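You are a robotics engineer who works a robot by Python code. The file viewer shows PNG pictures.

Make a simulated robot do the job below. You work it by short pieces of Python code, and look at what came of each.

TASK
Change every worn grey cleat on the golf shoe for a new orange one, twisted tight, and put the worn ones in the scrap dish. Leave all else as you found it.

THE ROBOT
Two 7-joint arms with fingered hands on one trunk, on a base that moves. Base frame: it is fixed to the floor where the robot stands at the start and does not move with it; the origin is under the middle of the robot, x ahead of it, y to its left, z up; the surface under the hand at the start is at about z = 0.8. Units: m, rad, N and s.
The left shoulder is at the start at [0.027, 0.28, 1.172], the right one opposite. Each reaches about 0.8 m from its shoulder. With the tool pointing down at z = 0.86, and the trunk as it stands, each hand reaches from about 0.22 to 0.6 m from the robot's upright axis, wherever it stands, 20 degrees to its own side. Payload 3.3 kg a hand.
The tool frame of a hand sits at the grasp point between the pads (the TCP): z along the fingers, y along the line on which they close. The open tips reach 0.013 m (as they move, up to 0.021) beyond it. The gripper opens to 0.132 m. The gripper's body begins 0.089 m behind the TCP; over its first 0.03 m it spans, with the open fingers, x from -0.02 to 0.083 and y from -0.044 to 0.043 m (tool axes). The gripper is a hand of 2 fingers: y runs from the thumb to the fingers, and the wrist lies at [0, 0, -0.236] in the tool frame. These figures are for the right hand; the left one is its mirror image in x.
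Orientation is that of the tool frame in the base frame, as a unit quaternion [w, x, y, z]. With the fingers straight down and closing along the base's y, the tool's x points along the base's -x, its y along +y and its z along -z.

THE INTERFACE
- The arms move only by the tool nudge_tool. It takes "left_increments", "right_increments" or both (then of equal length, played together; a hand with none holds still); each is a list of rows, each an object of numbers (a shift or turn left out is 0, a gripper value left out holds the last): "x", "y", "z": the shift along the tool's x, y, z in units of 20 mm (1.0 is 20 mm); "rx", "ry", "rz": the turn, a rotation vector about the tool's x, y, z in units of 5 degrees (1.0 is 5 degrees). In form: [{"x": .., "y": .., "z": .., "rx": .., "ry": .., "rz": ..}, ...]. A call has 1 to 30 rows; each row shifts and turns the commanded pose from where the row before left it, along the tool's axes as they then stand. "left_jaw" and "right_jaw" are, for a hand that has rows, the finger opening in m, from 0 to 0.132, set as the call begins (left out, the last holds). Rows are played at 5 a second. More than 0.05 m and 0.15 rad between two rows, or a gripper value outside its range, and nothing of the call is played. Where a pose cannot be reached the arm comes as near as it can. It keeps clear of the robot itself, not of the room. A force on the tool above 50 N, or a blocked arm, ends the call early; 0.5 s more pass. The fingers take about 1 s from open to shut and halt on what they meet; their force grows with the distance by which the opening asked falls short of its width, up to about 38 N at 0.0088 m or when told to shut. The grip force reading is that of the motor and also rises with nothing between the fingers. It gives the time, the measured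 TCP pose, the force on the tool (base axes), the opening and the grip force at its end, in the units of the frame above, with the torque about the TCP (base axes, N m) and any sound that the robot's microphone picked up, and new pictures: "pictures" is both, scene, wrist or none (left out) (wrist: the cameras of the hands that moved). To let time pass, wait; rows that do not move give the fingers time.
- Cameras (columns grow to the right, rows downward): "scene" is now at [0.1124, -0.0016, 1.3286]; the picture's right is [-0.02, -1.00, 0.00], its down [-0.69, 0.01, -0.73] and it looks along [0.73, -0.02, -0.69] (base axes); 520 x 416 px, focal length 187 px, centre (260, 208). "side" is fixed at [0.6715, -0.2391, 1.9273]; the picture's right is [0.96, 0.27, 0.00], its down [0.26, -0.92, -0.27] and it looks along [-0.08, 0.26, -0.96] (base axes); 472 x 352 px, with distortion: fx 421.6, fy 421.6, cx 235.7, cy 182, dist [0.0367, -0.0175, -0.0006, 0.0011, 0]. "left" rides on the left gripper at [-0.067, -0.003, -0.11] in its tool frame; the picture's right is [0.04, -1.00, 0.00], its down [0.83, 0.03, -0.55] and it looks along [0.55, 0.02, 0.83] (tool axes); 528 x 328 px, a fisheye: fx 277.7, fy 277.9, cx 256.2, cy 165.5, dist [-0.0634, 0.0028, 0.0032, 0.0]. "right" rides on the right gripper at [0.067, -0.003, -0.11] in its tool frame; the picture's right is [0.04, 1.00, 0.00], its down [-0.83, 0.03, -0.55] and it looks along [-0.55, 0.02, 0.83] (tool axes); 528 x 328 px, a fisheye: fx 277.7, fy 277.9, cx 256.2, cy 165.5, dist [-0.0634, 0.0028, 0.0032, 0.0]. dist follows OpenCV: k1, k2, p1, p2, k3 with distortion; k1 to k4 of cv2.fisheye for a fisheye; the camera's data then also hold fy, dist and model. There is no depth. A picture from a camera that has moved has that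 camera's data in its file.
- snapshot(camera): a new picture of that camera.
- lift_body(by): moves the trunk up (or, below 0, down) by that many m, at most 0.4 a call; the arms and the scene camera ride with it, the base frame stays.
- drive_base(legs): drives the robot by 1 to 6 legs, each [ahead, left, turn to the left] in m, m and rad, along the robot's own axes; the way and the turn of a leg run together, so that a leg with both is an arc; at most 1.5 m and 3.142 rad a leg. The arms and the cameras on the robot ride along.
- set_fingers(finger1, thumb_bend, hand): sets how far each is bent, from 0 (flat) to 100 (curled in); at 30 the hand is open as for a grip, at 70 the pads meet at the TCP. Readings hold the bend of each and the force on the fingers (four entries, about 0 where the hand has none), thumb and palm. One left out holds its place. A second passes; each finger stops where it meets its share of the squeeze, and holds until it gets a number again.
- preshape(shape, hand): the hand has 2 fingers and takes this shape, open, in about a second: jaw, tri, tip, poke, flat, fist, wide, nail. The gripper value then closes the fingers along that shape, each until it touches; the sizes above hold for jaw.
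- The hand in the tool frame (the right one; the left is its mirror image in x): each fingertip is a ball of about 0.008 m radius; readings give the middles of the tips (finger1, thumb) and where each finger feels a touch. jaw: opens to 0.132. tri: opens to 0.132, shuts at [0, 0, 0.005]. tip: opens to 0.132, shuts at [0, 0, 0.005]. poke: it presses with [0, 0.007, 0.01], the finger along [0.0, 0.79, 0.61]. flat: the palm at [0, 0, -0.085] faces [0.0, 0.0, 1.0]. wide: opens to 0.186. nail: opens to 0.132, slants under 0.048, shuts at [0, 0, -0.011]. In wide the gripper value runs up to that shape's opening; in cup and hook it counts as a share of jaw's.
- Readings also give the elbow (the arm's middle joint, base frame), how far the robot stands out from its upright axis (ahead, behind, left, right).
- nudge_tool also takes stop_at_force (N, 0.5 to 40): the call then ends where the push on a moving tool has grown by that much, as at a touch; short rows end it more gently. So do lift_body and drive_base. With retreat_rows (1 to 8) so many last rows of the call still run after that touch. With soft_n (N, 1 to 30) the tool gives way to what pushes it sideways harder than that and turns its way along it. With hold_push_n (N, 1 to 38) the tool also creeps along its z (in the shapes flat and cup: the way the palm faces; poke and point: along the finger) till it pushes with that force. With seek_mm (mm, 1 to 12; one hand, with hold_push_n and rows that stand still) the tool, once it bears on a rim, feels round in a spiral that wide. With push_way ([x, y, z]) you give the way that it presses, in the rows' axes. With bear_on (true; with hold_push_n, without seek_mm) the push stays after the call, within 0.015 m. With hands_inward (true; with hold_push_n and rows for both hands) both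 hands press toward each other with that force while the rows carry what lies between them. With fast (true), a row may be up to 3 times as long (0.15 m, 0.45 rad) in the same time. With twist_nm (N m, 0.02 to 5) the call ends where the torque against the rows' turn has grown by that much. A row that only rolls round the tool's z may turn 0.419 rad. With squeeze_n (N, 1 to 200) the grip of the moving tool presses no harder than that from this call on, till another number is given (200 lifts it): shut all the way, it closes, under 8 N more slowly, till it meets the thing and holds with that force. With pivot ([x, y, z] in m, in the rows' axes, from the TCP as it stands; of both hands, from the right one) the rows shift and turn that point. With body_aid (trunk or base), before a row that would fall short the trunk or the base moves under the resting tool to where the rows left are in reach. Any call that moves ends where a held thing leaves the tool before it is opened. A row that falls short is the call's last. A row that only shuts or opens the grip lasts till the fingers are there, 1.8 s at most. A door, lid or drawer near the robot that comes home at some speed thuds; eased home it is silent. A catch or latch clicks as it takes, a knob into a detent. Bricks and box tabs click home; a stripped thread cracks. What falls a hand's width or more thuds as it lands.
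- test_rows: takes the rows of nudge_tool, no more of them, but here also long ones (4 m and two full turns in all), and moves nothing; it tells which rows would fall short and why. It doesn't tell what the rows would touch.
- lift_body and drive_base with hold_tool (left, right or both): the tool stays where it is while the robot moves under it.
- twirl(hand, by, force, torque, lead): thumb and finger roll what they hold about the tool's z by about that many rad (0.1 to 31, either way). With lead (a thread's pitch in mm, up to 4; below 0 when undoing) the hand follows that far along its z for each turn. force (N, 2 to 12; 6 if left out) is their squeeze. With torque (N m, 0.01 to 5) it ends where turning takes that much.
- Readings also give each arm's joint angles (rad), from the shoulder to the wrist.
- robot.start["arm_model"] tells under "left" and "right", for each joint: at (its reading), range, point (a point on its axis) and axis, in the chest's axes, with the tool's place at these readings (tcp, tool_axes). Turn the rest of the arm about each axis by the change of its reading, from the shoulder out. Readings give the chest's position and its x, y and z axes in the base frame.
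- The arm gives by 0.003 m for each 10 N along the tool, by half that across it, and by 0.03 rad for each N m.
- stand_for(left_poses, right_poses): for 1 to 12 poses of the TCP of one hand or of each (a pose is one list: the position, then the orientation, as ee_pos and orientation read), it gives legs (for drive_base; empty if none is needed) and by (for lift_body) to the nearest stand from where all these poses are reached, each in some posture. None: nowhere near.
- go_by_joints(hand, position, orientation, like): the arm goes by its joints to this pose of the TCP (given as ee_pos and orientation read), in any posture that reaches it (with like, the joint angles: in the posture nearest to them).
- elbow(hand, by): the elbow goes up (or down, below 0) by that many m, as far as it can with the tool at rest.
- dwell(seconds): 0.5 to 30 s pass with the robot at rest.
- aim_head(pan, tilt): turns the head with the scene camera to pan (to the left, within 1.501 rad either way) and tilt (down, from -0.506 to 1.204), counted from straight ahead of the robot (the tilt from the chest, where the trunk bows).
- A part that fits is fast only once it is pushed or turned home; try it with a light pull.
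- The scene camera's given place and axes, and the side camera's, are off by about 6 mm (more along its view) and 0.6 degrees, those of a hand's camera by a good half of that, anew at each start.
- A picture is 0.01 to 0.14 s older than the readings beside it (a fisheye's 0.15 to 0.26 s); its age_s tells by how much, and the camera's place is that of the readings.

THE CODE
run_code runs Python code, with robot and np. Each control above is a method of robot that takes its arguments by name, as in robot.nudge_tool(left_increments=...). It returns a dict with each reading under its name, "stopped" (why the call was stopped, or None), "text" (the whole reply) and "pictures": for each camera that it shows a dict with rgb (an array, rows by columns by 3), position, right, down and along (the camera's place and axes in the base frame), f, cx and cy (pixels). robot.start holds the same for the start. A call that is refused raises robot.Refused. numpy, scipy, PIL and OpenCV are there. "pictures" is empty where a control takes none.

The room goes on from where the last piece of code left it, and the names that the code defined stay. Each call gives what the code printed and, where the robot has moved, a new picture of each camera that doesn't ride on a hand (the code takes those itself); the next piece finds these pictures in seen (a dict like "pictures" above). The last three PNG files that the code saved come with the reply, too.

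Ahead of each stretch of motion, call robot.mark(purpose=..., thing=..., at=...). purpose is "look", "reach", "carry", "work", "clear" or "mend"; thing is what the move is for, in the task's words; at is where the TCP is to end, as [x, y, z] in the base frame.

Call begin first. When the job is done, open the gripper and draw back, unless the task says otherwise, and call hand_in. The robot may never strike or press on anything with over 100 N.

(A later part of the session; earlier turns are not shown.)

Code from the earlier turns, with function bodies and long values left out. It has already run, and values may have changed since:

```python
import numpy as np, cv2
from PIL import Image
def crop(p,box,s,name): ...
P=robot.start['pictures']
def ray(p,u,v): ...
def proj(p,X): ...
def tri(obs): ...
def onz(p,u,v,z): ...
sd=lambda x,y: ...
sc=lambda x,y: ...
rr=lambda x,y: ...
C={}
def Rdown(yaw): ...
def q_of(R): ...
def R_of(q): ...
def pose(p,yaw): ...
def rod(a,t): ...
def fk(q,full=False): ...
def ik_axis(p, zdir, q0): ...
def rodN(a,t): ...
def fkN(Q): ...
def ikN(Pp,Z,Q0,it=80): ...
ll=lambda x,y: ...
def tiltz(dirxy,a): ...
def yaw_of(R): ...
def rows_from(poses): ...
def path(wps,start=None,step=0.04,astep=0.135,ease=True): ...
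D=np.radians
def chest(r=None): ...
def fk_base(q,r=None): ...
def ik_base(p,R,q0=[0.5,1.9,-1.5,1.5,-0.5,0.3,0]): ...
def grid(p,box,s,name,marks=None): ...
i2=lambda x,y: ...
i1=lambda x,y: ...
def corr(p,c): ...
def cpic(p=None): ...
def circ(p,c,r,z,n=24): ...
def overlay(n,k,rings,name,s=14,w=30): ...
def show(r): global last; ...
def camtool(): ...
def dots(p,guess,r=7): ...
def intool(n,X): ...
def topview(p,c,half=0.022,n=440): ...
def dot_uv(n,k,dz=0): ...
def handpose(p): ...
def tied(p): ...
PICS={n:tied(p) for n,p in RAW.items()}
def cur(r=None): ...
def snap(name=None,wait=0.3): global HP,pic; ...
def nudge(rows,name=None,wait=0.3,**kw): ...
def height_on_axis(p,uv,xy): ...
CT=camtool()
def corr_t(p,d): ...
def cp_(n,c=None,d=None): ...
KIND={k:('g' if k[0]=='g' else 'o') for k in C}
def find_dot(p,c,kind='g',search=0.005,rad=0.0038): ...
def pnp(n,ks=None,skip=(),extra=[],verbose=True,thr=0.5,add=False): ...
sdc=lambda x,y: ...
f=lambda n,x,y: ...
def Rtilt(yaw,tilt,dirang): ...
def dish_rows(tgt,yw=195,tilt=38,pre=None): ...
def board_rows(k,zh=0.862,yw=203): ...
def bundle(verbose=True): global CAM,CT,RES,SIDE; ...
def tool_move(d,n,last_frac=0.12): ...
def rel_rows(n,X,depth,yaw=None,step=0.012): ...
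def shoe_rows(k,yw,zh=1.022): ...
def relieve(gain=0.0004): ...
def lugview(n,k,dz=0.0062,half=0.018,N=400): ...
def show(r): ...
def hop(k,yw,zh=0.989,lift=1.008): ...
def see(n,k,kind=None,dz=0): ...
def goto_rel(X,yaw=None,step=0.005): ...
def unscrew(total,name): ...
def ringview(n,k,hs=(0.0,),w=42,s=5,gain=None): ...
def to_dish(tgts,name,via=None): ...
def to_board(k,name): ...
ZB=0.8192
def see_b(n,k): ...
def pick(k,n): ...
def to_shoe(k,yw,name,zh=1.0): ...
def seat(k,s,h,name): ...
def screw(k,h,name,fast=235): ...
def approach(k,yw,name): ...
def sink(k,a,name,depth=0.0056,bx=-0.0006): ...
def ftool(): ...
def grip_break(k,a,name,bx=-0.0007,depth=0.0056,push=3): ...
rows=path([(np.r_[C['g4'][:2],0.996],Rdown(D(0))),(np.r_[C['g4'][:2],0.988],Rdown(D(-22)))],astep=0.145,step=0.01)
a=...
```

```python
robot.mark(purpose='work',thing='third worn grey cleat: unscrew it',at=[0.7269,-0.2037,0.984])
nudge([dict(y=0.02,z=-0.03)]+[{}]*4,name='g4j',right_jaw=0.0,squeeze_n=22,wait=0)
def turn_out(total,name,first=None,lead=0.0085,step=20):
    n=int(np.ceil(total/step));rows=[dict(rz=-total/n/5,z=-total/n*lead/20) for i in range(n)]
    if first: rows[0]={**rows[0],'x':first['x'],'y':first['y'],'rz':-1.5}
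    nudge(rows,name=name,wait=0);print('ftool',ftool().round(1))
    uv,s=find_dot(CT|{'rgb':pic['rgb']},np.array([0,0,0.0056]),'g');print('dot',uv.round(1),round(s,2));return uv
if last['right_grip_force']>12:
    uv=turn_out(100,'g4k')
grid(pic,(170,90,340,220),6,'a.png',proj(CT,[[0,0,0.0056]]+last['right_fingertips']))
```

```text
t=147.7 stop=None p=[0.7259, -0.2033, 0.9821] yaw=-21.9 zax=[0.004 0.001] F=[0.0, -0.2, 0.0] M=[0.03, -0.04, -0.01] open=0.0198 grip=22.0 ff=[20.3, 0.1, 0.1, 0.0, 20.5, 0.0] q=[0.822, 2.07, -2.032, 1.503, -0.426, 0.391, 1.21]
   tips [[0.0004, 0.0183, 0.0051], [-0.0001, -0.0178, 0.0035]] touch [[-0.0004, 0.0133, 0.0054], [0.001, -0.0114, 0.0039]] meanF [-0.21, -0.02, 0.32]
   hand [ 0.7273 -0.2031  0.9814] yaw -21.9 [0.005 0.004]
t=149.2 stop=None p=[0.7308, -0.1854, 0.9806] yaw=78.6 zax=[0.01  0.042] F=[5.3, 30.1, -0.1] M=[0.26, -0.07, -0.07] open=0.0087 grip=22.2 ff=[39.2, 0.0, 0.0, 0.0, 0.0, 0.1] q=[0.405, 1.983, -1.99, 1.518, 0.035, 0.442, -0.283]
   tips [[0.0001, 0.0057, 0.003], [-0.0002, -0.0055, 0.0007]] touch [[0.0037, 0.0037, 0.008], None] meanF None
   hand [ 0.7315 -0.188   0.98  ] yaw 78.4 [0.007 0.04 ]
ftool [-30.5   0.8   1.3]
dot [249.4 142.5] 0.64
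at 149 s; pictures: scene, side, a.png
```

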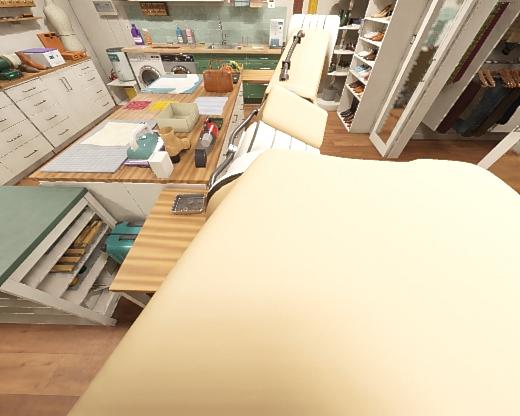

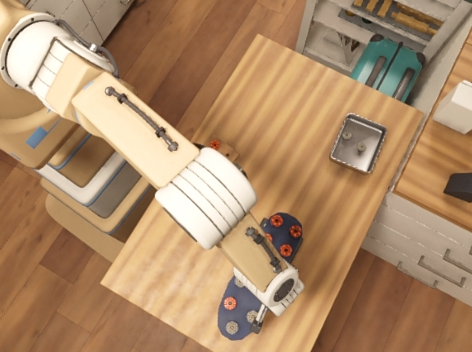

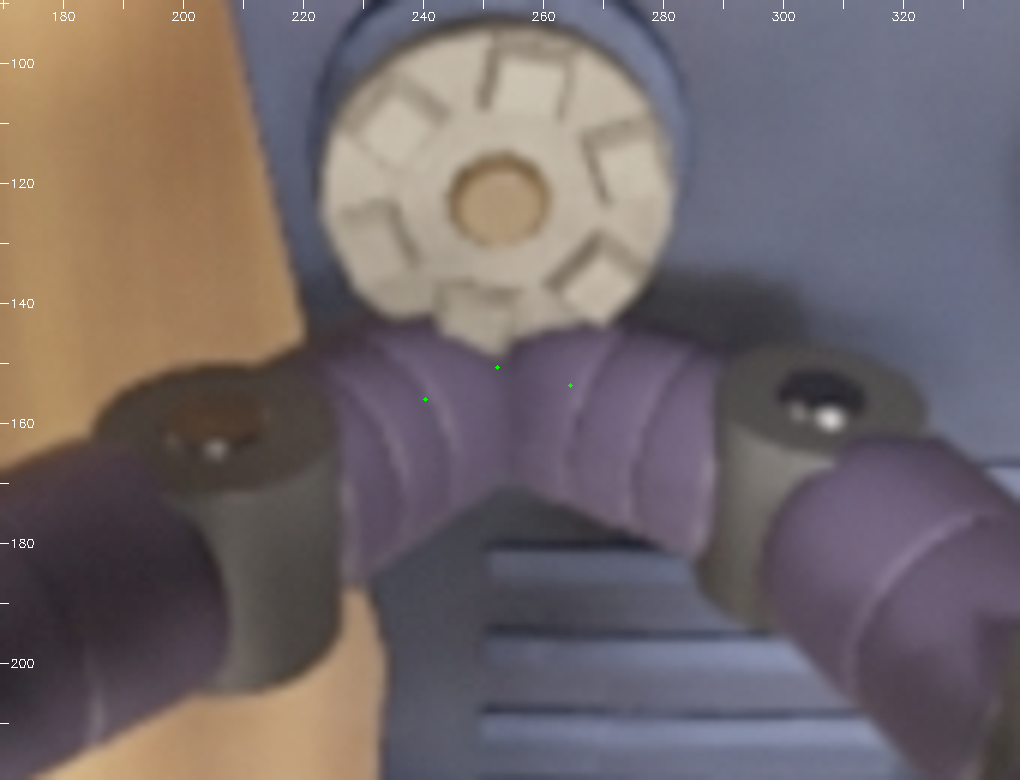

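```python
robot.mark(purpose='mend',thing='third worn grey cleat: grip anew after the tips slid off',at=[0.7269,-0.2037,0.983])
nudge([{},{},{},dict(z=-0.02),{},{},{}],name='g4l',right_jaw=0.036)
a=see('g4l','g4',dz=0.001)
grid(pic,(170,90,340,220),6,'a.png',proj(CT,[[0,0,0.0056]]+last['right_fingertips']))
crop(pic,(0,0,528,328),2.5,'b.png')
```

```text
t=151.7 stop=None p=[0.7312, -0.1844, 0.9795] yaw=78.7 zax=[0.01  0.054] F=[0.2, 0.2, -0.5] M=[0.02, 0.02, 0.0] open=0.0342 grip=0.1 ff=[0.0, 0.0, 0.0, 0.1, 0.0, 0.0] q=[0.405, 1.984, -1.972, 1.522, 0.026, 0.445, -0.286]
   tips [[-0.0008, 0.0255, 0.0052], [-0.0003, -0.0262, 0.0048]] touch None meanF None
   hand [ 0.7308 -0.1844  0.9797] yaw 78.6 [0.009 0.054]
see g4 [255.5 116.5] score 0.98 dot in tool [0.0193 0.0006 0.0023] by pnp [ 0.0186 -0.      0.0023] DP [ 1.3 -0.1 -0.4 -0.5  0.6 11.2]
at 152 s; pictures: scene, side, a.png, b.png
```

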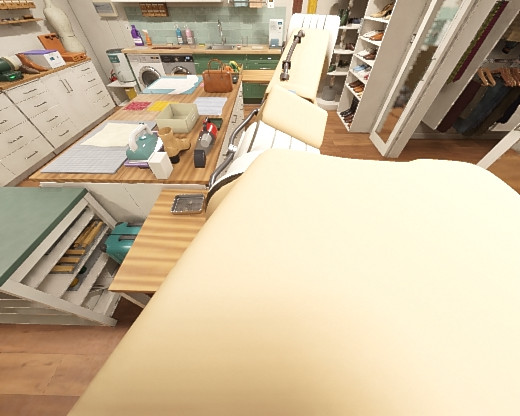

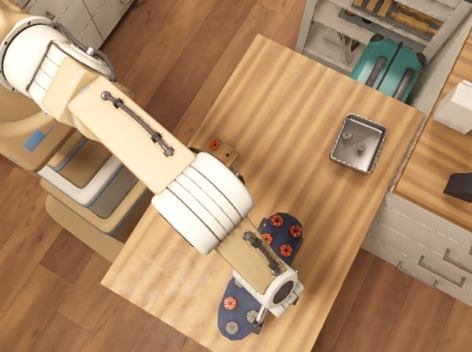

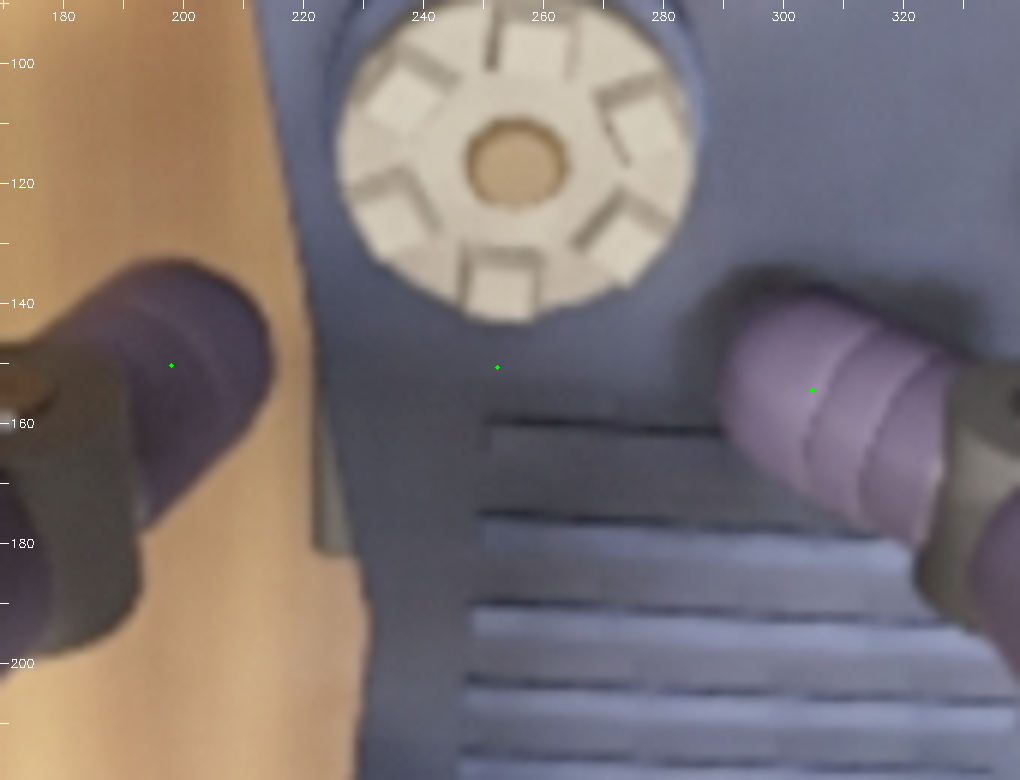

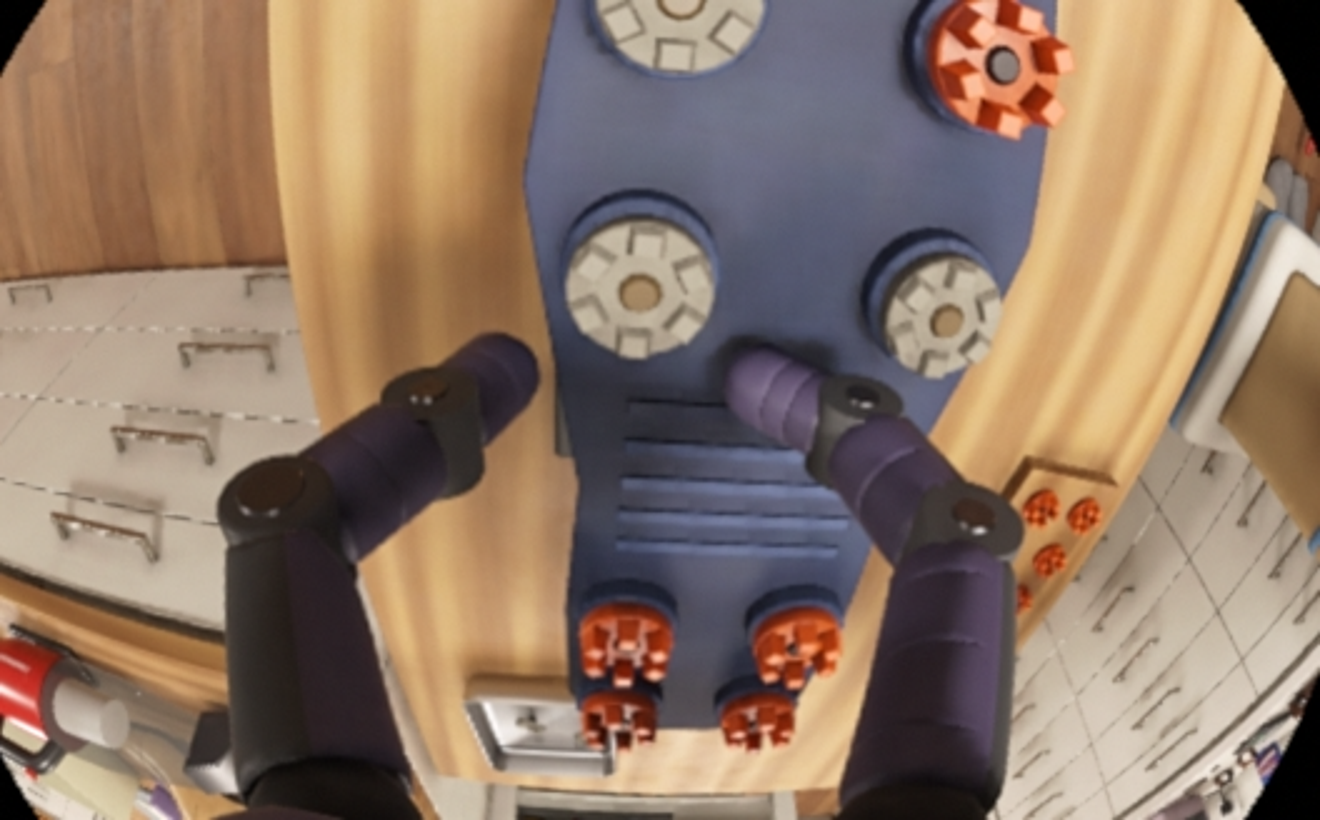

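```python
print(robot.test_rows(right_increments=[{}])['text'])
print(robot.test_rows(right_increments=[dict(z=-10)])['text'])
print(robot.test_rows(right_increments=[dict(rz=-4)]*8)['text'])
print(robot.test_rows(right_increments=[dict(rz=4)]*5)['text'])
p,R=cur();print([(p+R.apply(f)).round(4) for f in last['right_fingertips']])
print(last['text'][last['text'].find('right_ee_pos'):])
```

```text
every row is in reach
right fingertips at the last pose, as now bent (base frame): [[0.701, -0.198, 0.978], [0.752, -0.208, 0.978]]
every row is in reach
right fingertips at the last pose, as now bent (base frame): [[0.699, -0.209, 1.178], [0.75, -0.219, 1.178]]
every row is in reach
right fingertips at the last pose, as now bent (base frame): [[0.749, -0.217, 0.978], [0.704, -0.19, 0.979]]
every row is in reach
right fingertips at the last pose, as now bent (base frame): [[0.736, -0.179, 0.98], [0.717, -0.227, 0.977]]
[array([ 0.706 , -0.1783,  0.9746]), array([ 0.7566, -0.189 ,  0.9749])]
right_ee_pos: [0.7312, -0.1844, 0.9795]
right_orientation: [0.021, -0.634, 0.773, 0.018]
right_force: [0.2, 0.2, -0.5]
right_moment: [0.02, 0.02, 0.0]
right_opening: 0.0342
right_grip_force: 0.1
right_shape: jaw
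right_bend: [59.0, 60.0]
right_finger forces: [0.0, 0.0, 0.0, 0.1, 0.0, 0.0]
right_fingertips: [[-0.0008, 0.0255, 0.0052], [-0.0003, -0.0262, 0.0048]]
right_joint angles: [0.405, 1.984, -1.972, 1.522, 0.026, 0.445, -0.286]
right_elbow: [0.6024, -0.1406, 1.4527]
right hand out of reach, approached as far as the arm can: row 1 (row 1: the arm can't take that pose from this posture; short by 0.0 m and 0.052 rad)
right joints allow a turn about the tool's z of: [4.014, -3.142]
trunk travel left (down, up): [-0.651, 0.11]
robot x, y, heading: [0.0845, 0.07, 1.229]
stands out: [0.51, 0.287, 0.337, 0.761]
chest position: [0.0867, 0.07, 1.3696]
chest axes: [[0.3306, 0.9438, -0.0036], [-0.9438, 0.3306, 0.0024], [0.0034, 0.0026, 1.0]]
head pan, tilt: [-1.449, 0.85]
at 152 s; pictures: scene, side
```

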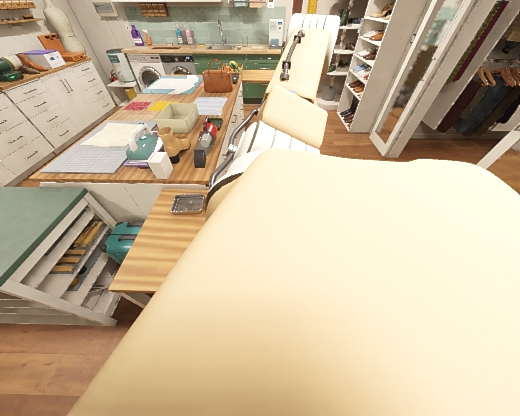

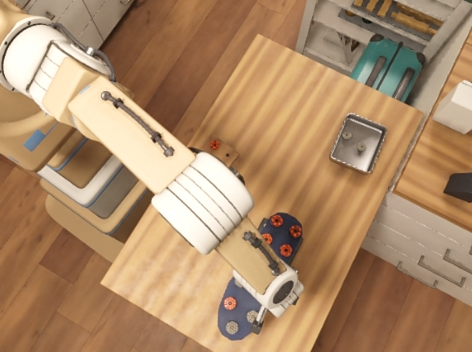

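```python
_show3=show
def show(r):
    _show3(r)
    for k in r:
        if not k.startswith('left') and k not in KNOWN: print('   !!',k,r[k])
KNOWN={'stopped','text','time_s','right_ee_pos','right_orientation','right_force','right_mean force','right_moment','right_opening','right_grip_force','right_shape','right_bend','right_finger forces','right_fingertips','right_touch','right_joint angles','right_elbow',"right joints allow a turn about the tool's z of",'trunk travel left (down, up)','robot x, y, heading','stands out','chest position','chest axes','head pan, tilt','pictures'}
p,R=cur();w=np.degrees((R.inv()*Rdown(yaw_of(R))).as_rotvec())/5;print(w)
rows=[dict(rx=w[0]/3,ry=w[1]/3)]*3
print(robot.test_rows(right_increments=rows+[dict(z=-10)])['text'])
nudge(rows+[{},{},{}],name='g4m')
a=see('g4m','g4',dz=0.001)
grid(pic,(170,90,340,220),6,'a.png',proj(CT,[[0,0,0.0056]]+last['right_fingertips']))
```

```text
[2.03349211e-02 6.29960675e-01 5.59091409e-04]
every row is in reach
right fingertips at the last pose, as now bent (base frame): [[0.701, -0.199, 1.178], [0.752, -0.209, 1.178]]
t=153.1 stop=None p=[0.7267, -0.2028, 0.9828] yaw=78.7 zax=[-0.    -0.003] F=[0.5, 0.5, 0.2] M=[-0.03, 0.01, -0.02] open=0.0343 grip=0.1 ff=[0.1, 0.1, 0.0, 0.1, 0.0, 0.0] q=[0.368, 1.986, -1.967, 1.52, 0.0, 0.433, -0.298]
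   tips [[-0.0008, 0.0255, 0.0052], [-0.0003, -0.0262, 0.0048]] touch None meanF [0.25, -0.16, -0.16]
   hand [ 0.7273 -0.2051  0.9831] yaw 78.7 [-0.001 -0.005]
see g4 [252.5 155.1] score 0.96 dot in tool [-0.0036  0.0001  0.0073] by pnp [-0.0035  0.0003  0.0073] DP [ 2.2  0.5 -1.1 -1.2  1.1  6.6]
at 153 s; pictures: scene, side, a.png
```

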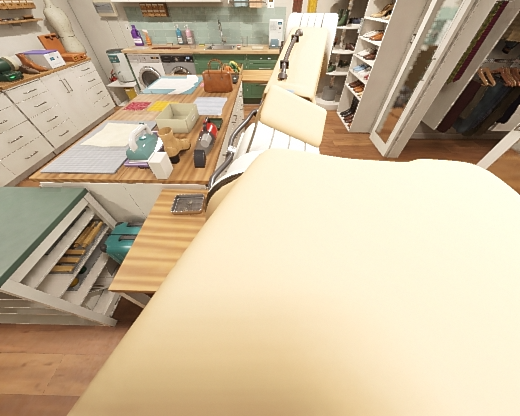

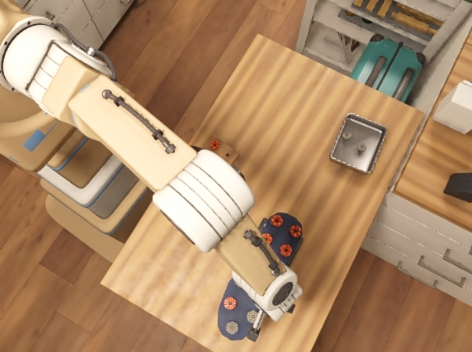

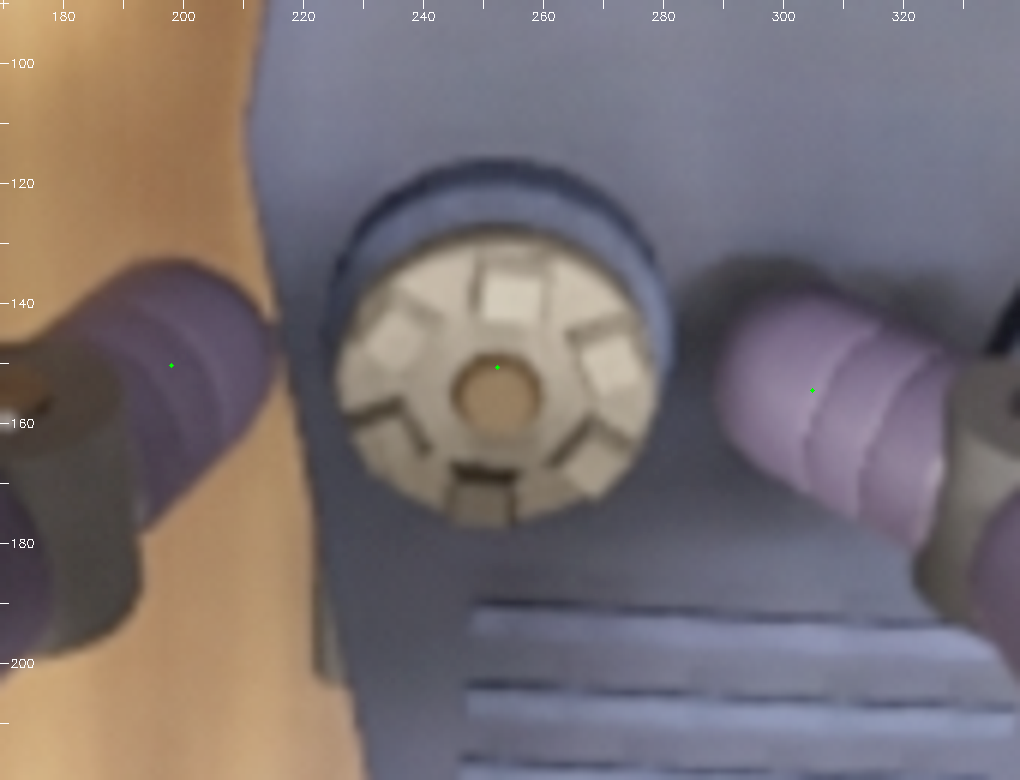

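```python
nudge([dict(x=-0.09,z=0.02),dict(x=-0.06,z=0.01),{},{}],name='g4n')
a=see('g4n','g4',dz=0.0005)
robot.mark(purpose='work',thing='third worn grey cleat: unscrew it',at=[0.7269,-0.2037,0.984])
nudge([dict(x=(a[0]+0.0003)/0.02,y=(a[1]-0.0003)/0.02)]+[{}]*4,name='g4o',right_jaw=0.0,squeeze_n=11,wait=0)
def turn_out(total,name,first=None,lead=0.0085,step=15,guard=6):
    n=int(np.ceil(total/step));rows=[dict(rz=-total/n/5,z=-total/n*lead/20) for i in range(n)]
    if first: rows=[first]+rows
    nudge(rows,name=name,wait=0,stop_at_force=guard);print('ftool',ftool().round(1))
    uv,s=find_dot(CT|{'rgb':pic['rgb']},np.array([0,0,0.0056]),'g');print('dot',uv.round(1),round(s,2));return uv
uv=turn_out(40,'g4p',step=10)
def handview(n):
    t=PICS[n]['rgb'][105:195,207:297];return (255*(cv2.resize(t,(450,450),interpolation=cv2.INTER_CUBIC)/255)**0.75).astype(np.uint8)
Image.fromarray(np.hstack([handview('g4o'),handview('g4p')])).save('a.png')
```

```text
t=154.0 stop=None p=[0.7277, -0.2028, 0.984] yaw=78.7 zax=[-0.    -0.003] F=[-0.2, 0.5, 0.4] M=[-0.01, -0.01, 0.01] open=0.0343 grip=0.0 ff=[0.0, 0.0, 0.1, 0.0, 0.1, 0.1] q=[0.365, 1.986, -1.957, 1.524, -0.007, 0.431, -0.297]
   tips [[-0.0008, 0.0255, 0.0052], [-0.0003, -0.0262, 0.0048]] touch None meanF [0.01, -0.1, -0.23]
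   hand [ 0.7272 -0.2032  0.9838] yaw 78.8 [-0.003 -0.003]
see g4 [253.1 150. ] score 0.97 dot in tool [-0.0009  0.0003  0.0078] by pnp [-0.0003  0.0006  0.0078] DP [ 0.8 -0.4 -0.3 -0.5  1.2  4.7]
t=156.0 stop=None p=[0.728, -0.1996, 0.9829] yaw=78.7 zax=[-0.    -0.003] F=[2.1, 0.9, -0.2] M=[-0.03, 0.02, -0.01] open=0.0207 grip=10.8 ff=[9.1, 0.0, 0.0, 0.0, 10.8, 0.1] q=[0.363, 1.986, -1.951, 1.527, -0.01, 0.428, -0.297]
   tips [[0.0004, 0.0185, 0.0044], [0.0002, -0.0168, 0.0052]] touch [[0.0023, 0.0139, 0.0046], [0.0006, -0.0107, 0.0051]] meanF [1.27, 1.2, 0.11]
   hand [ 0.7288 -0.2017  0.9822] yaw 78.8 [-0.001 -0.002]
t=157.3 stop=None p=[0.7264, -0.2011, 0.9825] yaw=118.8 zax=[-0.003 -0.001] F=[-1.2, 1.6, -0.1] M=[-0.01, -0.01, -0.03] open=0.0206 grip=11.2 ff=[10.4, 0.0, 0.1, 0.0, 9.9, 0.0] q=[0.188, 1.958, -1.911, 1.522, 0.143, 0.431, -0.909]
   tips [[0.0004, 0.0185, 0.0044], [0.0001, -0.0169, 0.0041]] touch [[0.0017, 0.0135, 0.005], [0.0023, -0.0112, 0.0042]] meanF None
   hand [ 0.7281 -0.2013  0.9837] yaw 119.0 [-0.006 -0.001]
ftool [-2.   0.3  0.1]
dot [255.  149.7] 0.95
at 157 s; pictures: scene, side, a.png
```

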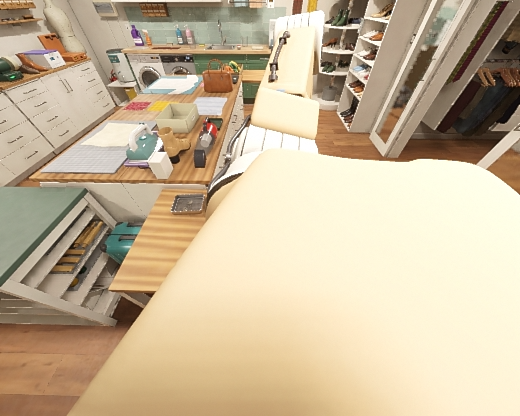

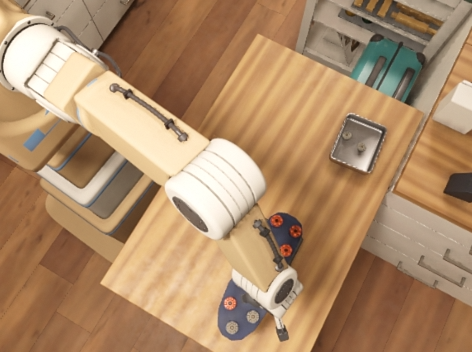

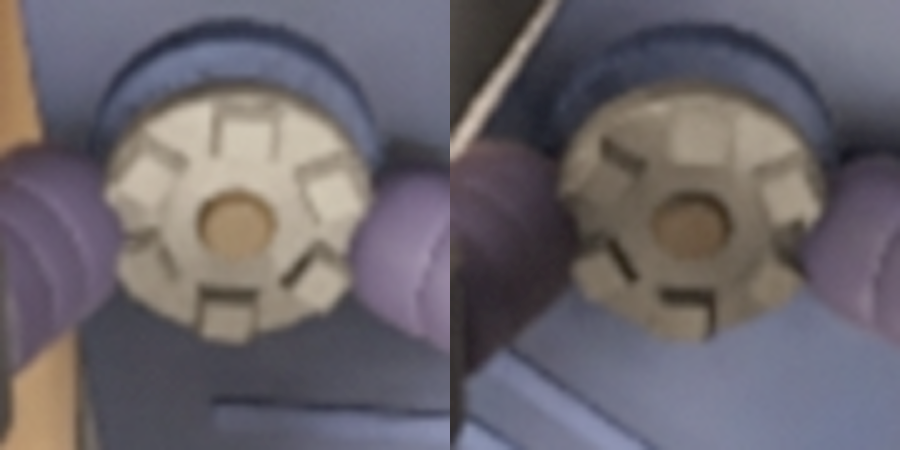

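```python
print(last["right joints allow a turn about the tool's z of"])
r0=relieve(0.0003)
uv=turn_out(120,'g4q',first=dict(rz=-1.2,**r0))
if not last['stopped']:
    nudge([dict(z=-0.1)]*2+[dict(z=-0.2)]*4,name='g4r',stop_at_force=3,wait=0)
Image.fromarray(np.hstack([handview('g4q'),handview('g4r')])).save('a.png')
```

```text
[4.712, -2.443]
t=159.3 stop=stopped in row 8 (right hand): the force on the tool changed by as much as was asked; the commanded pose now lies on the row's line, as far along as the tool got p=[0.7253, -0.2019, 0.9843] yaw=-163.9 zax=[-0.007 -0.005] F=[-1.5, -0.1, 0.2] M=[0.01, 0.0, 0.04] open=0.0206 grip=11.1 ff=[9.8, 0.1, 0.0, 0.0, 9.9, 0.0] q=[-0.155, 1.922, -1.798, 1.515, 0.396, 0.401, -2.11]
   tips [[0.0004, 0.0185, 0.0044], [0.0001, -0.0169, 0.0041]] touch [[0.0019, 0.0144, 0.0054], [0.0012, -0.011, 0.0048]] meanF None
   !! stopped in row 8 (right hand) the force on the tool changed by as much as was asked; the commanded pose now lies on the row's line, as far along as the tool got
   hand [ 0.7268 -0.2021  0.9832] yaw -163.9 [-0.006 -0.009]
ftool [-1.5 -0.3 -0.2]
dot [254.2 149.3] 0.46
Traceback (most recent call last):
  File "code91", line 7, in <module>
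    Image.fromarray(np.hstack([handview('g4q'),handview('g4r')])).save('a.png')
                                               ~~~~~~~~^^^^^^^
  File "code90", line 13, in handview
    t=PICS[n]['rgb'][105:195,207:297];return (255*(cv2.resize(t,(450,450),interpolation=cv2.INTER_CUBIC)/255)**0.75).astype(np.uint8)
      ~~~~^^^
KeyError: 'g4r'
at 159 s; pictures: scene, side
```

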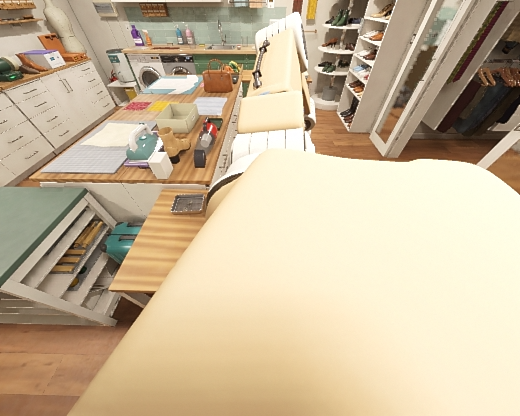

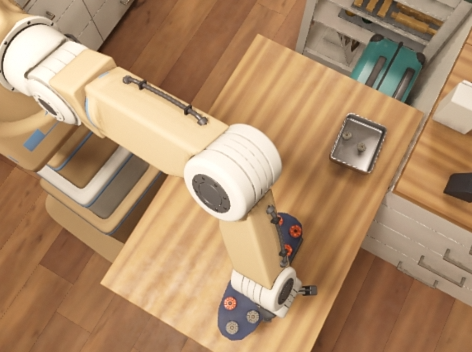

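```python
print(last["right joints allow a turn about the tool's z of"])
uv=turn_out(48,'g4r',step=10,guard=8)
if not last['stopped']:
    nudge([dict(z=-0.1)]*2+[dict(z=-0.2)]*4,name='g4s',stop_at_force=3,wait=0)
    Image.fromarray(np.hstack([handview('g4r'),handview('g4s')])).save('a.png')
```

```text
[6.109, -1.047]
t=160.8 stop=None p=[0.7238, -0.2022, 0.9839] yaw=-116.0 zax=[-0.006 -0.006] F=[-0.6, 0.4, 0.1] M=[0.04, -0.01, 0.0] open=0.0206 grip=10.9 ff=[9.3, 0.0, 0.1, 0.0, 9.4, 0.0] q=[-0.349, 1.908, -1.726, 1.508, 0.531, 0.372, -2.873]
   tips [[0.0004, 0.0185, 0.0044], [0.0001, -0.0169, 0.0041]] touch [[0.0022, 0.0141, 0.0054], [0.0004, -0.0117, 0.005]] meanF None
   hand [ 0.7247 -0.2022  0.984 ] yaw -116.0 [-0.004 -0.008]
ftool [ 0.1 -0.7 -0.1]
dot [254.2 148.9] 0.88
t=163.0 stop=None p=[0.7241, -0.2001, 1.0039] yaw=-116.0 zax=[-0.007 -0.007] F=[0.2, 0.7, 0.2] M=[0.02, 0.02, 0.02] open=0.0206 grip=11.5 ff=[9.2, 0.1, 0.0, 0.0, 9.5, 0.1] q=[-0.351, 1.962, -1.749, 1.539, 0.555, 0.394, -2.869]
   tips [[0.0004, 0.0185, 0.0044], [0.0001, -0.0169, 0.0041]] touch [[0.0023, 0.0141, 0.0049], [0.0013, -0.0107, 0.0045]] meanF None
   hand [ 0.7262 -0.2005  1.0049] yaw -115.9 [-0.006 -0.01 ]
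at 163 s; pictures: scene, side, a.png
```

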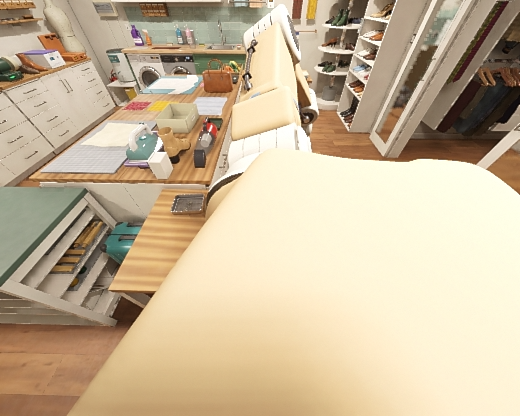

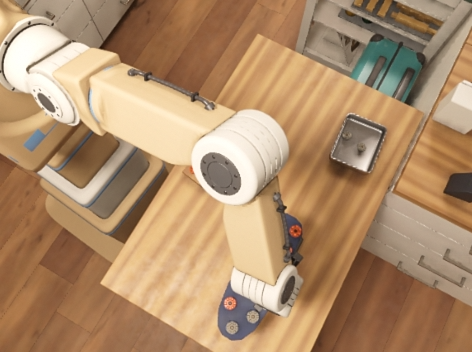

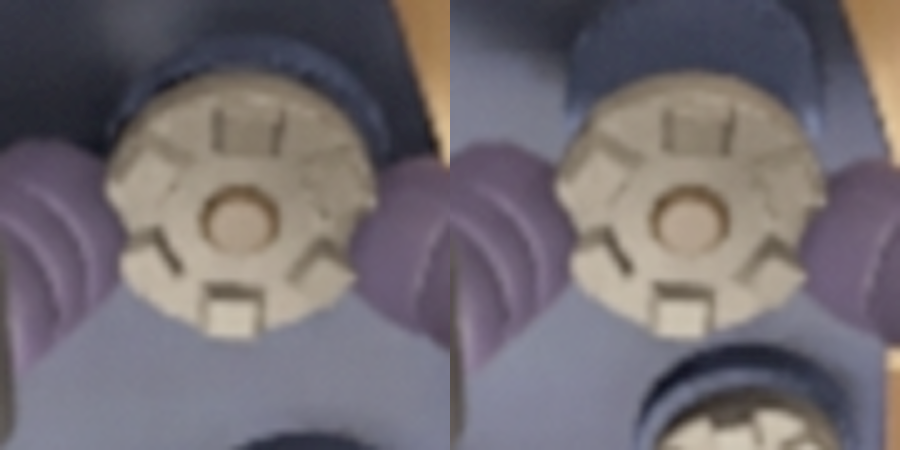

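```python
KIND['g4']=None
def to_dish(tgts,name):
    p,R=cur();y0=np.degrees(yaw_of(R))%360
    for tgt in tgts:
      for yw in (195,180,165):
        tgt=np.array(tgt);Rt=Rtilt(D(yw),D(38),D(28))
        w=[(np.r_[p[:2]+[0.004,0.012],max(p[2]+0.008,1.018)],R)]+[([0.765,0.05,1.018],Rtilt(D(yw+(y0-yw)*0.15),D(10),D(28))),([tgt[0]-0.02,tgt[1]-0.025,0.887],Rt),(tgt,Rt)]
        rows=path(w);t=robot.test_rows(right_increments=rows)['text']
        if 'every row' in t: break
        print(tgt,yw,t[:200])
      if 'every row' in t: break
    else: return False
    robot.mark(purpose='carry',thing='worn grey cleat to the scrap dish',at=[float(v) for v in tgt])
    nudge(rows,name=name,wait=0);return last['stopped'] is None
if to_dish([[0.885,0.225,0.833],[0.875,0.222,0.833]],'d3') and np.linalg.norm(last['right_force'])<3 and last['right_opening']>0.015:
    if to_board('n4','b6'):
        g,a=see_b('b6','n4')
        crop(pic,(0,0,528,328),2.5,'b.png')
```

```text
t=167.2 stop=None p=[0.8844, 0.2291, 0.8364] yaw=-168.7 zax=[0.542 0.291] F=[0.4, 1.3, 6.0] M=[-0.21, -0.02, 0.05] open=0.0204 grip=11.0 ff=[16.5, 0.1, 0.0, 0.1, 10.5, 0.1] q=[0.501, 0.824, -0.733, 0.508, -0.278, -0.209, -3.002]
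   tips [[-0.0001, 0.017, 0.0039], [0.0001, -0.0176, 0.0047]] touch [[-0.0009, 0.0213, 0.0017], [0.0013, -0.0112, 0.0044]] meanF None
   hand [0.8874 0.2274 0.8361] yaw -168.6 [0.545 0.289]
at 167 s; pictures: scene, side
```

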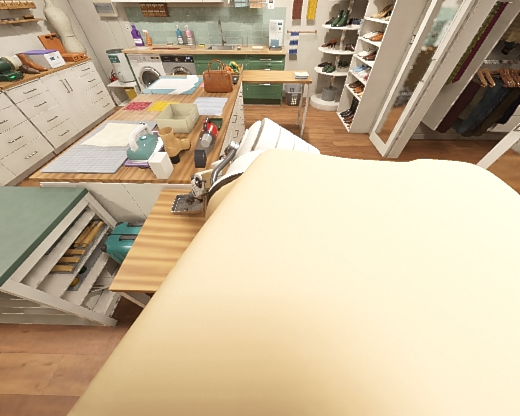

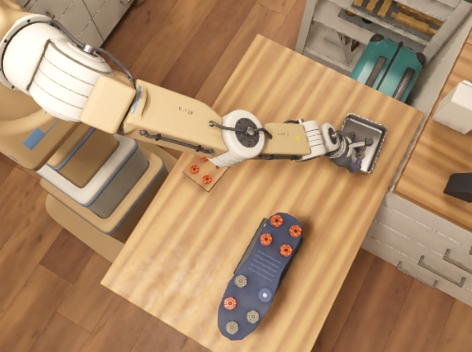

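```python
crop(pic,(0,0,528,328),2.5,'b.png')
crop(seen['side'],(320,100,400,185),6,'a.png')
crop(P['side'],(320,100,400,185),6,'c.png')
```

```text
at 167 s; pictures: b.png, a.png, c.png
```

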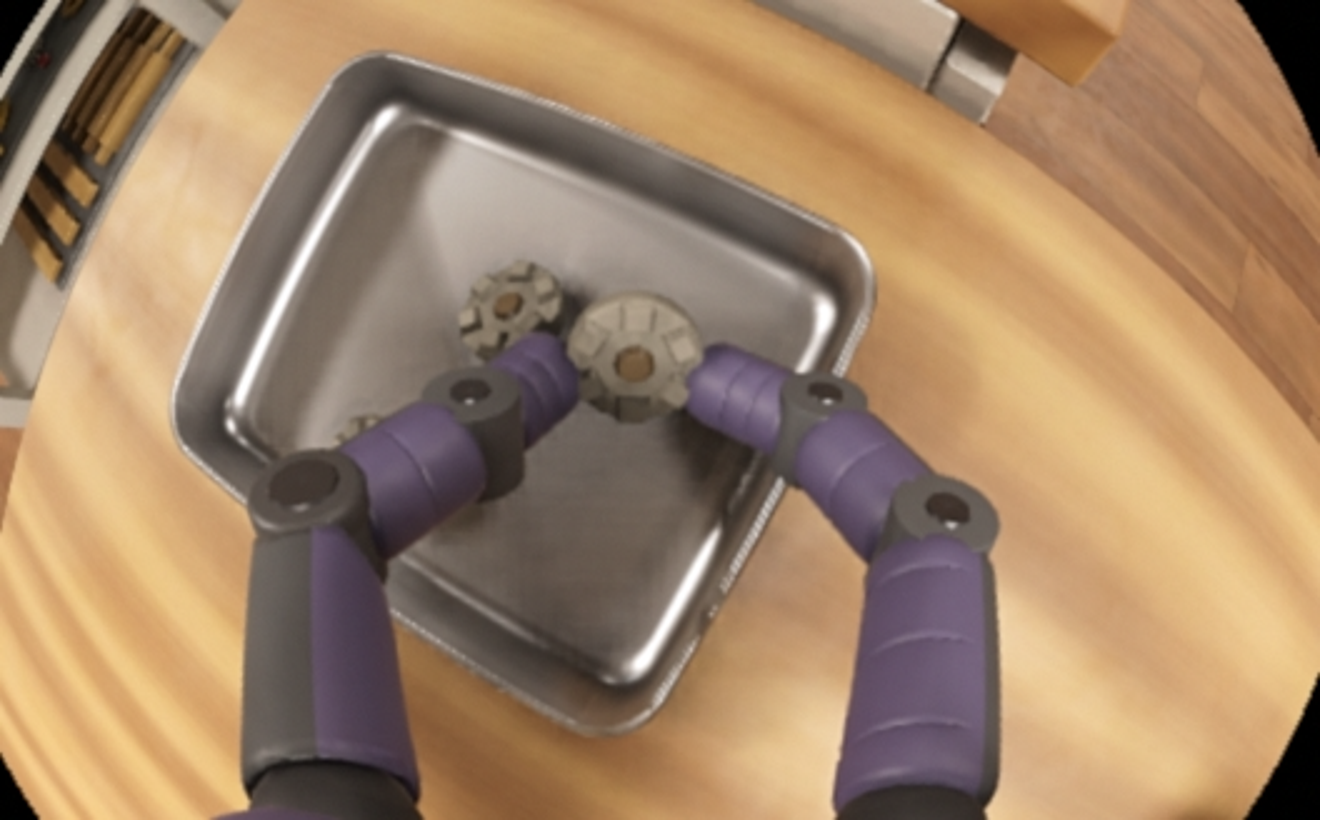

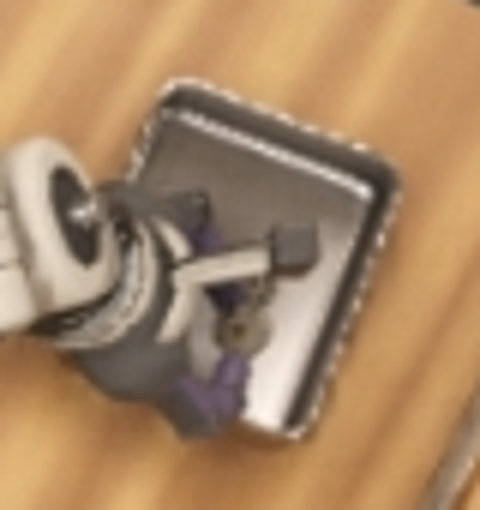

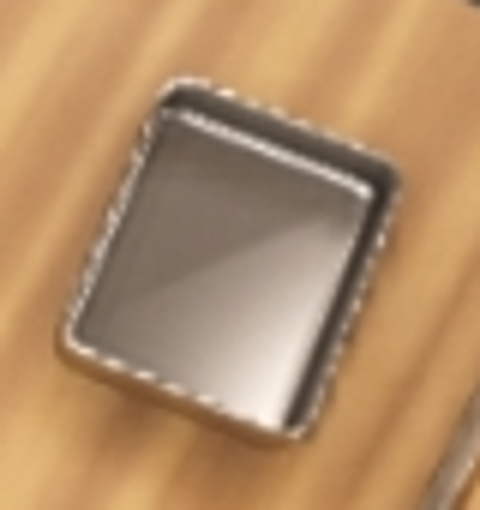

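```python
p,R=cur();d=R.inv().apply([-0.002,0.004,0.009])/0.02
robot.mark(purpose='clear',thing='worn grey cleat in the scrap dish',at=[0.865,0.215,0.89])
nudge([dict(x=d[0],y=d[1],z=d[2])],wait=0)
def to_board(k,name,jaw=0.036):
    rows=board_rows(k,zh=0.843);t=robot.test_rows(right_increments=rows)['text']
    if 'every row' not in t: print(t);return False
    p,R=cur()
    robot.mark(purpose='clear',thing='worn grey cleat in the scrap dish',at=[float(v) for v in p+[-0.022,-0.014,0.055]])
    nudge([{},{}],name=name+'d',right_jaw=jaw,wait=0);crop(pic,(80,0,420,310),3,'c.png')
    robot.mark(purpose='reach',thing='new orange cleat',at=[float(C[k][0]),float(C[k][1]),0.828])
    nudge(rows+[{},{},{}],name=name);return last['stopped'] is None
if to_board('n4','b6'):
    g,a=see_b('b6','n4')
    crop(pic,(0,0,528,328),2.5,'b.png')
```

```text
t=168.5 stop=None p=[0.8835, 0.2313, 0.8444] yaw=-168.6 zax=[0.544 0.292] F=[-0.1, -0.4, 0.4] M=[0.0, 0.01, 0.04] open=0.0203 grip=10.8 ff=[8.5, 0.0, 0.0, 0.0, 8.6, 0.0] q=[0.489, 0.899, -0.843, 0.656, -0.284, -0.262, -2.857]
   tips [[0.0005, 0.0184, 0.0048], [-0.0001, -0.0164, 0.0039]] touch [[0.0011, 0.0124, 0.0061], [0.0001, -0.0112, 0.0041]] meanF None
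   hand [0.8844 0.2309 0.8456] yaw -168.5 [0.544 0.29 ]
t=169.7 stop=None p=[0.8836, 0.2314, 0.8443] yaw=-168.5 zax=[0.543 0.294] F=[-0.1, 0.3, 0.2] M=[0.02, -0.02, 0.02] open=0.0364 grip=0.0 ff=[0.1, 0.1, 0.0, 0.0, 0.1, 0.0] q=[0.489, 0.899, -0.843, 0.656, -0.284, -0.26, -2.859]
   tips [[-0.0004, 0.0258, 0.0059], [0.0001, -0.0275, 0.0046]] touch None meanF [0.0, 0.27, -0.17]
   hand [0.8845 0.231  0.8454] yaw -168.5 [0.544 0.29 ]
t=174.0 stop=None p=[0.5063, 0.055, 0.8417] yaw=-156.9 zax=[-0.004 -0.001] F=[-0.1, -0.5, 0.5] M=[-0.02, -0.04, 0.0] open=0.0363 grip=0.1 ff=[0.0, 0.0, 0.1, 0.1, 0.1, 0.0] q=[-0.002, 1.29, -0.983, 2.065, -0.742, -0.674, -1.974]
   tips [[-0.0004, 0.0258, 0.0059], [0.0001, -0.0275, 0.0046]] touch None meanF [0.17, 0.04, -0.36]
   hand [0.509  0.0554 0.8428] yaw -156.8 [-0.001 -0.001]
see n4 [247.6 134.8] score 0.72 in tool [-0.001  -0.0028  0.0236]
at 174 s; pictures: scene, side, c.png, b.png
```

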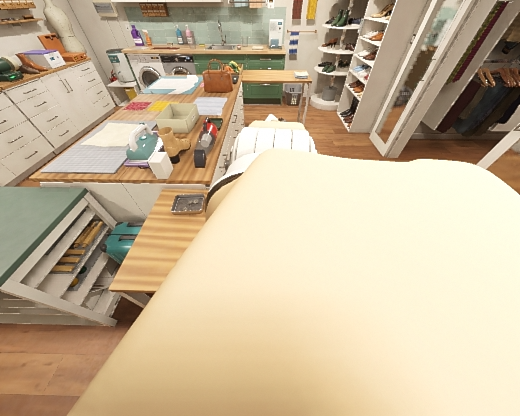

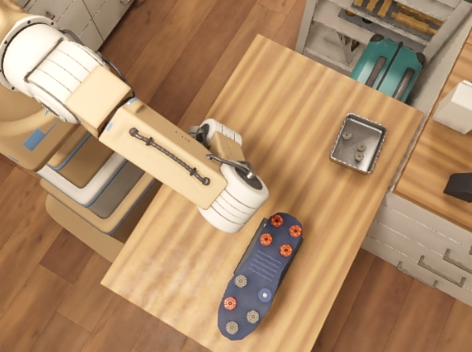

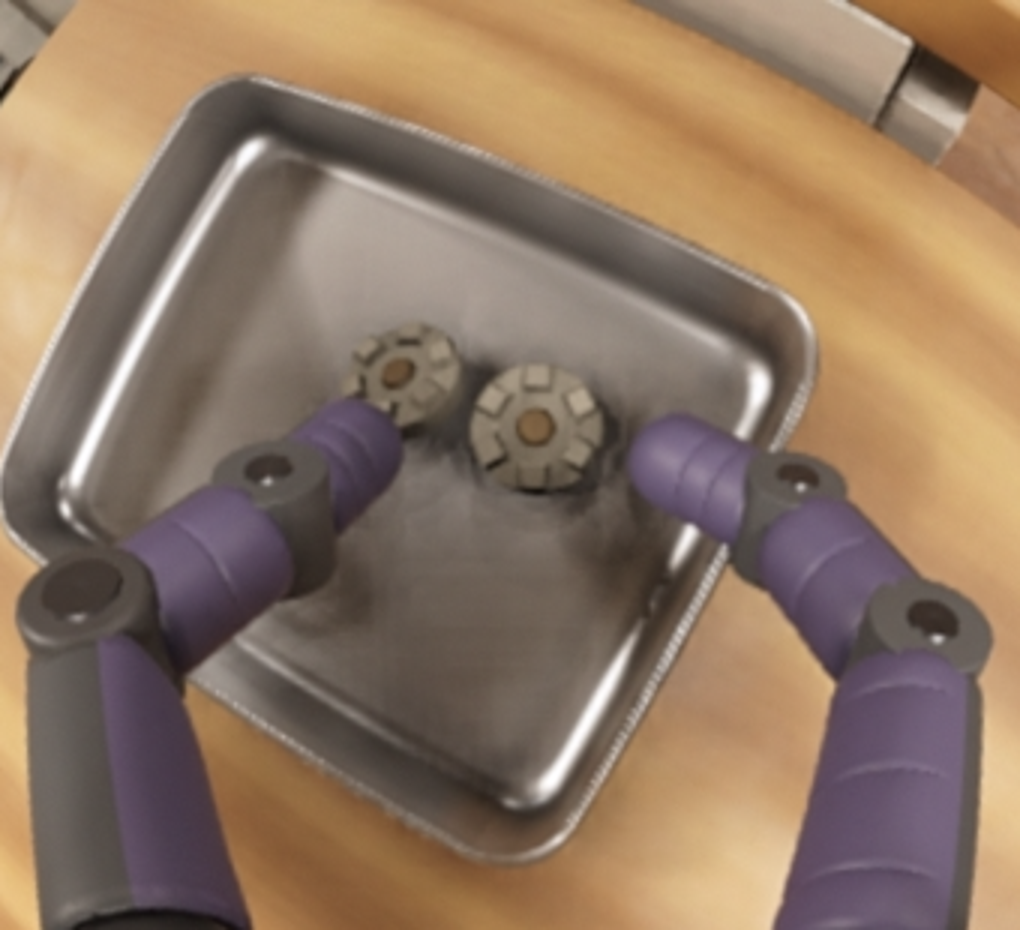

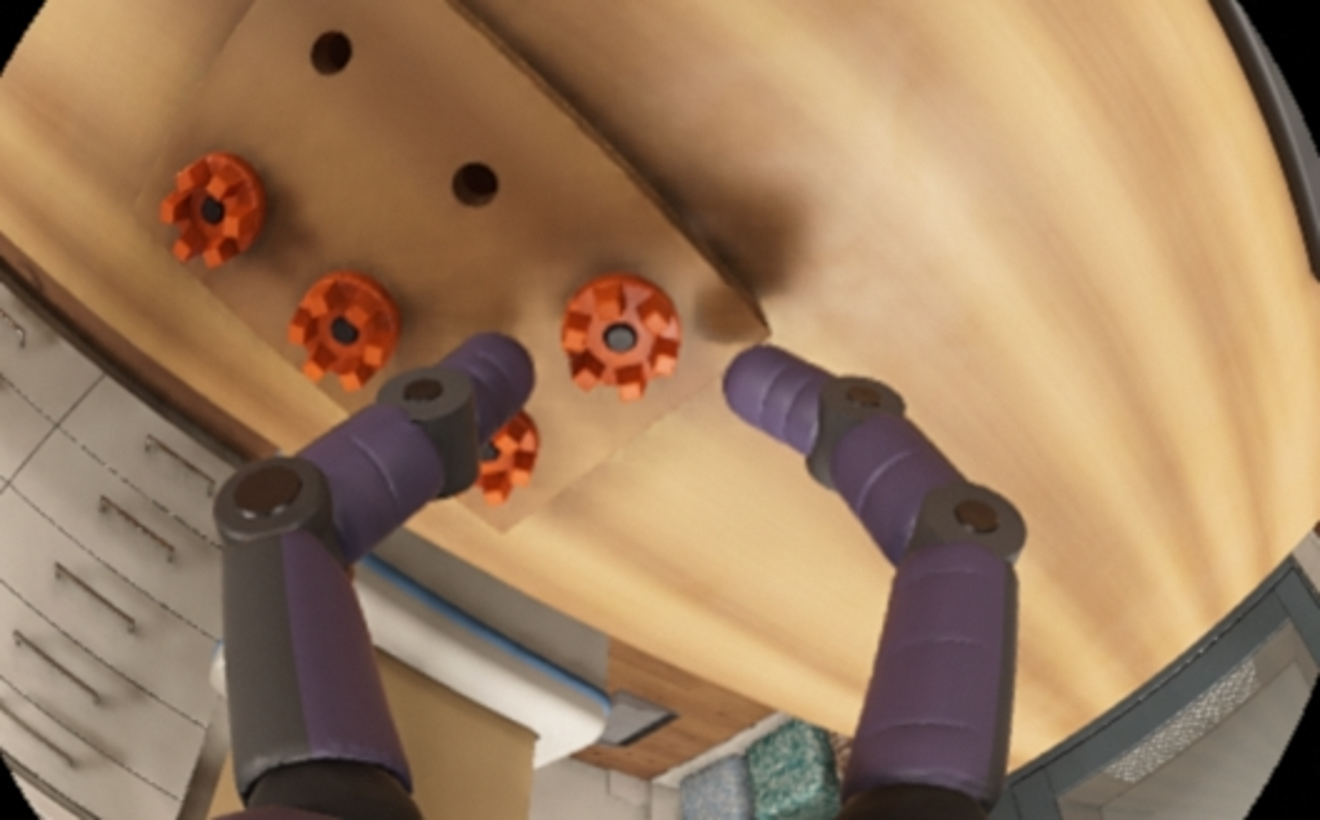

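```python
p=cpic(PICS['b6'])
for k,xy in dict(n3=(212,210),n2=(344,331)).items():
    print(k,onz(p,xy[0]/2.5-.5,xy[1]/2.5-.5,ZB).round(4),C[k].round(4))
ok=pick('n4','b6');print(ok)
```

```text
n3 [0.4996 0.1578 0.8192] [0.5011 0.1566 0.8192]
n2 [0.4826 0.1162 0.8192] [0.4843 0.1153 0.8192]
see n4 [247.6 134.8] score 0.72 in tool [-0.001  -0.0028  0.0236]
t=175.2 stop=None p=[0.5039, 0.0572, 0.8275] yaw=-156.9 zax=[-0.004 -0.003] F=[0.9, -1.2, 7.0] M=[-0.08, 0.01, -0.01] open=0.0361 grip=0.1 ff=[5.0, 0.0, 0.0, 0.1, 2.4, 0.0] q=[-0.002, 1.246, -0.991, 2.007, -0.721, -0.675, -2.014]
   tips [[0.0003, 0.0245, 0.0045], [0.0, -0.0246, 0.0046]] touch [[-0.0006, 0.0241, 0.0143], [0.0005, -0.0288, 0.015]] meanF [0.84, -0.02, 7.27]
   hand [0.5055 0.057  0.8283] yaw -157.0 [-0.002 -0.002]
see n4 [253.8 146.6] score 0.77 in tool [0.0003 0.0006 0.0091]
t=176.7 stop=None p=[0.505, 0.0585, 0.8282] yaw=-157.0 zax=[-0.005  0.003] F=[0.5, 1.7, 7.9] M=[0.1, 0.04, 0.0] open=0.0209 grip=21.7 ff=[19.2, 0.1, 0.0, 0.0, 25.1, 0.1] q=[-0.007, 1.251, -0.991, 2.005, -0.703, -0.668, -2.026]
   tips [[-0.0007, 0.0168, 0.0038], [0.0001, -0.0171, 0.0038]] touch [[0.0002, 0.0124, 0.005], [-0.0003, -0.0134, 0.0073]] meanF [-0.82, 0.65, 9.45]
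   hand [0.5056 0.0576 0.8273] yaw -157.0 [-0.003  0.004]
see n4 [252.8 147.8] score 0.77 in tool [0.0002 0.0001 0.0081]
True
at 177 s; pictures: scene, side, a.png
```

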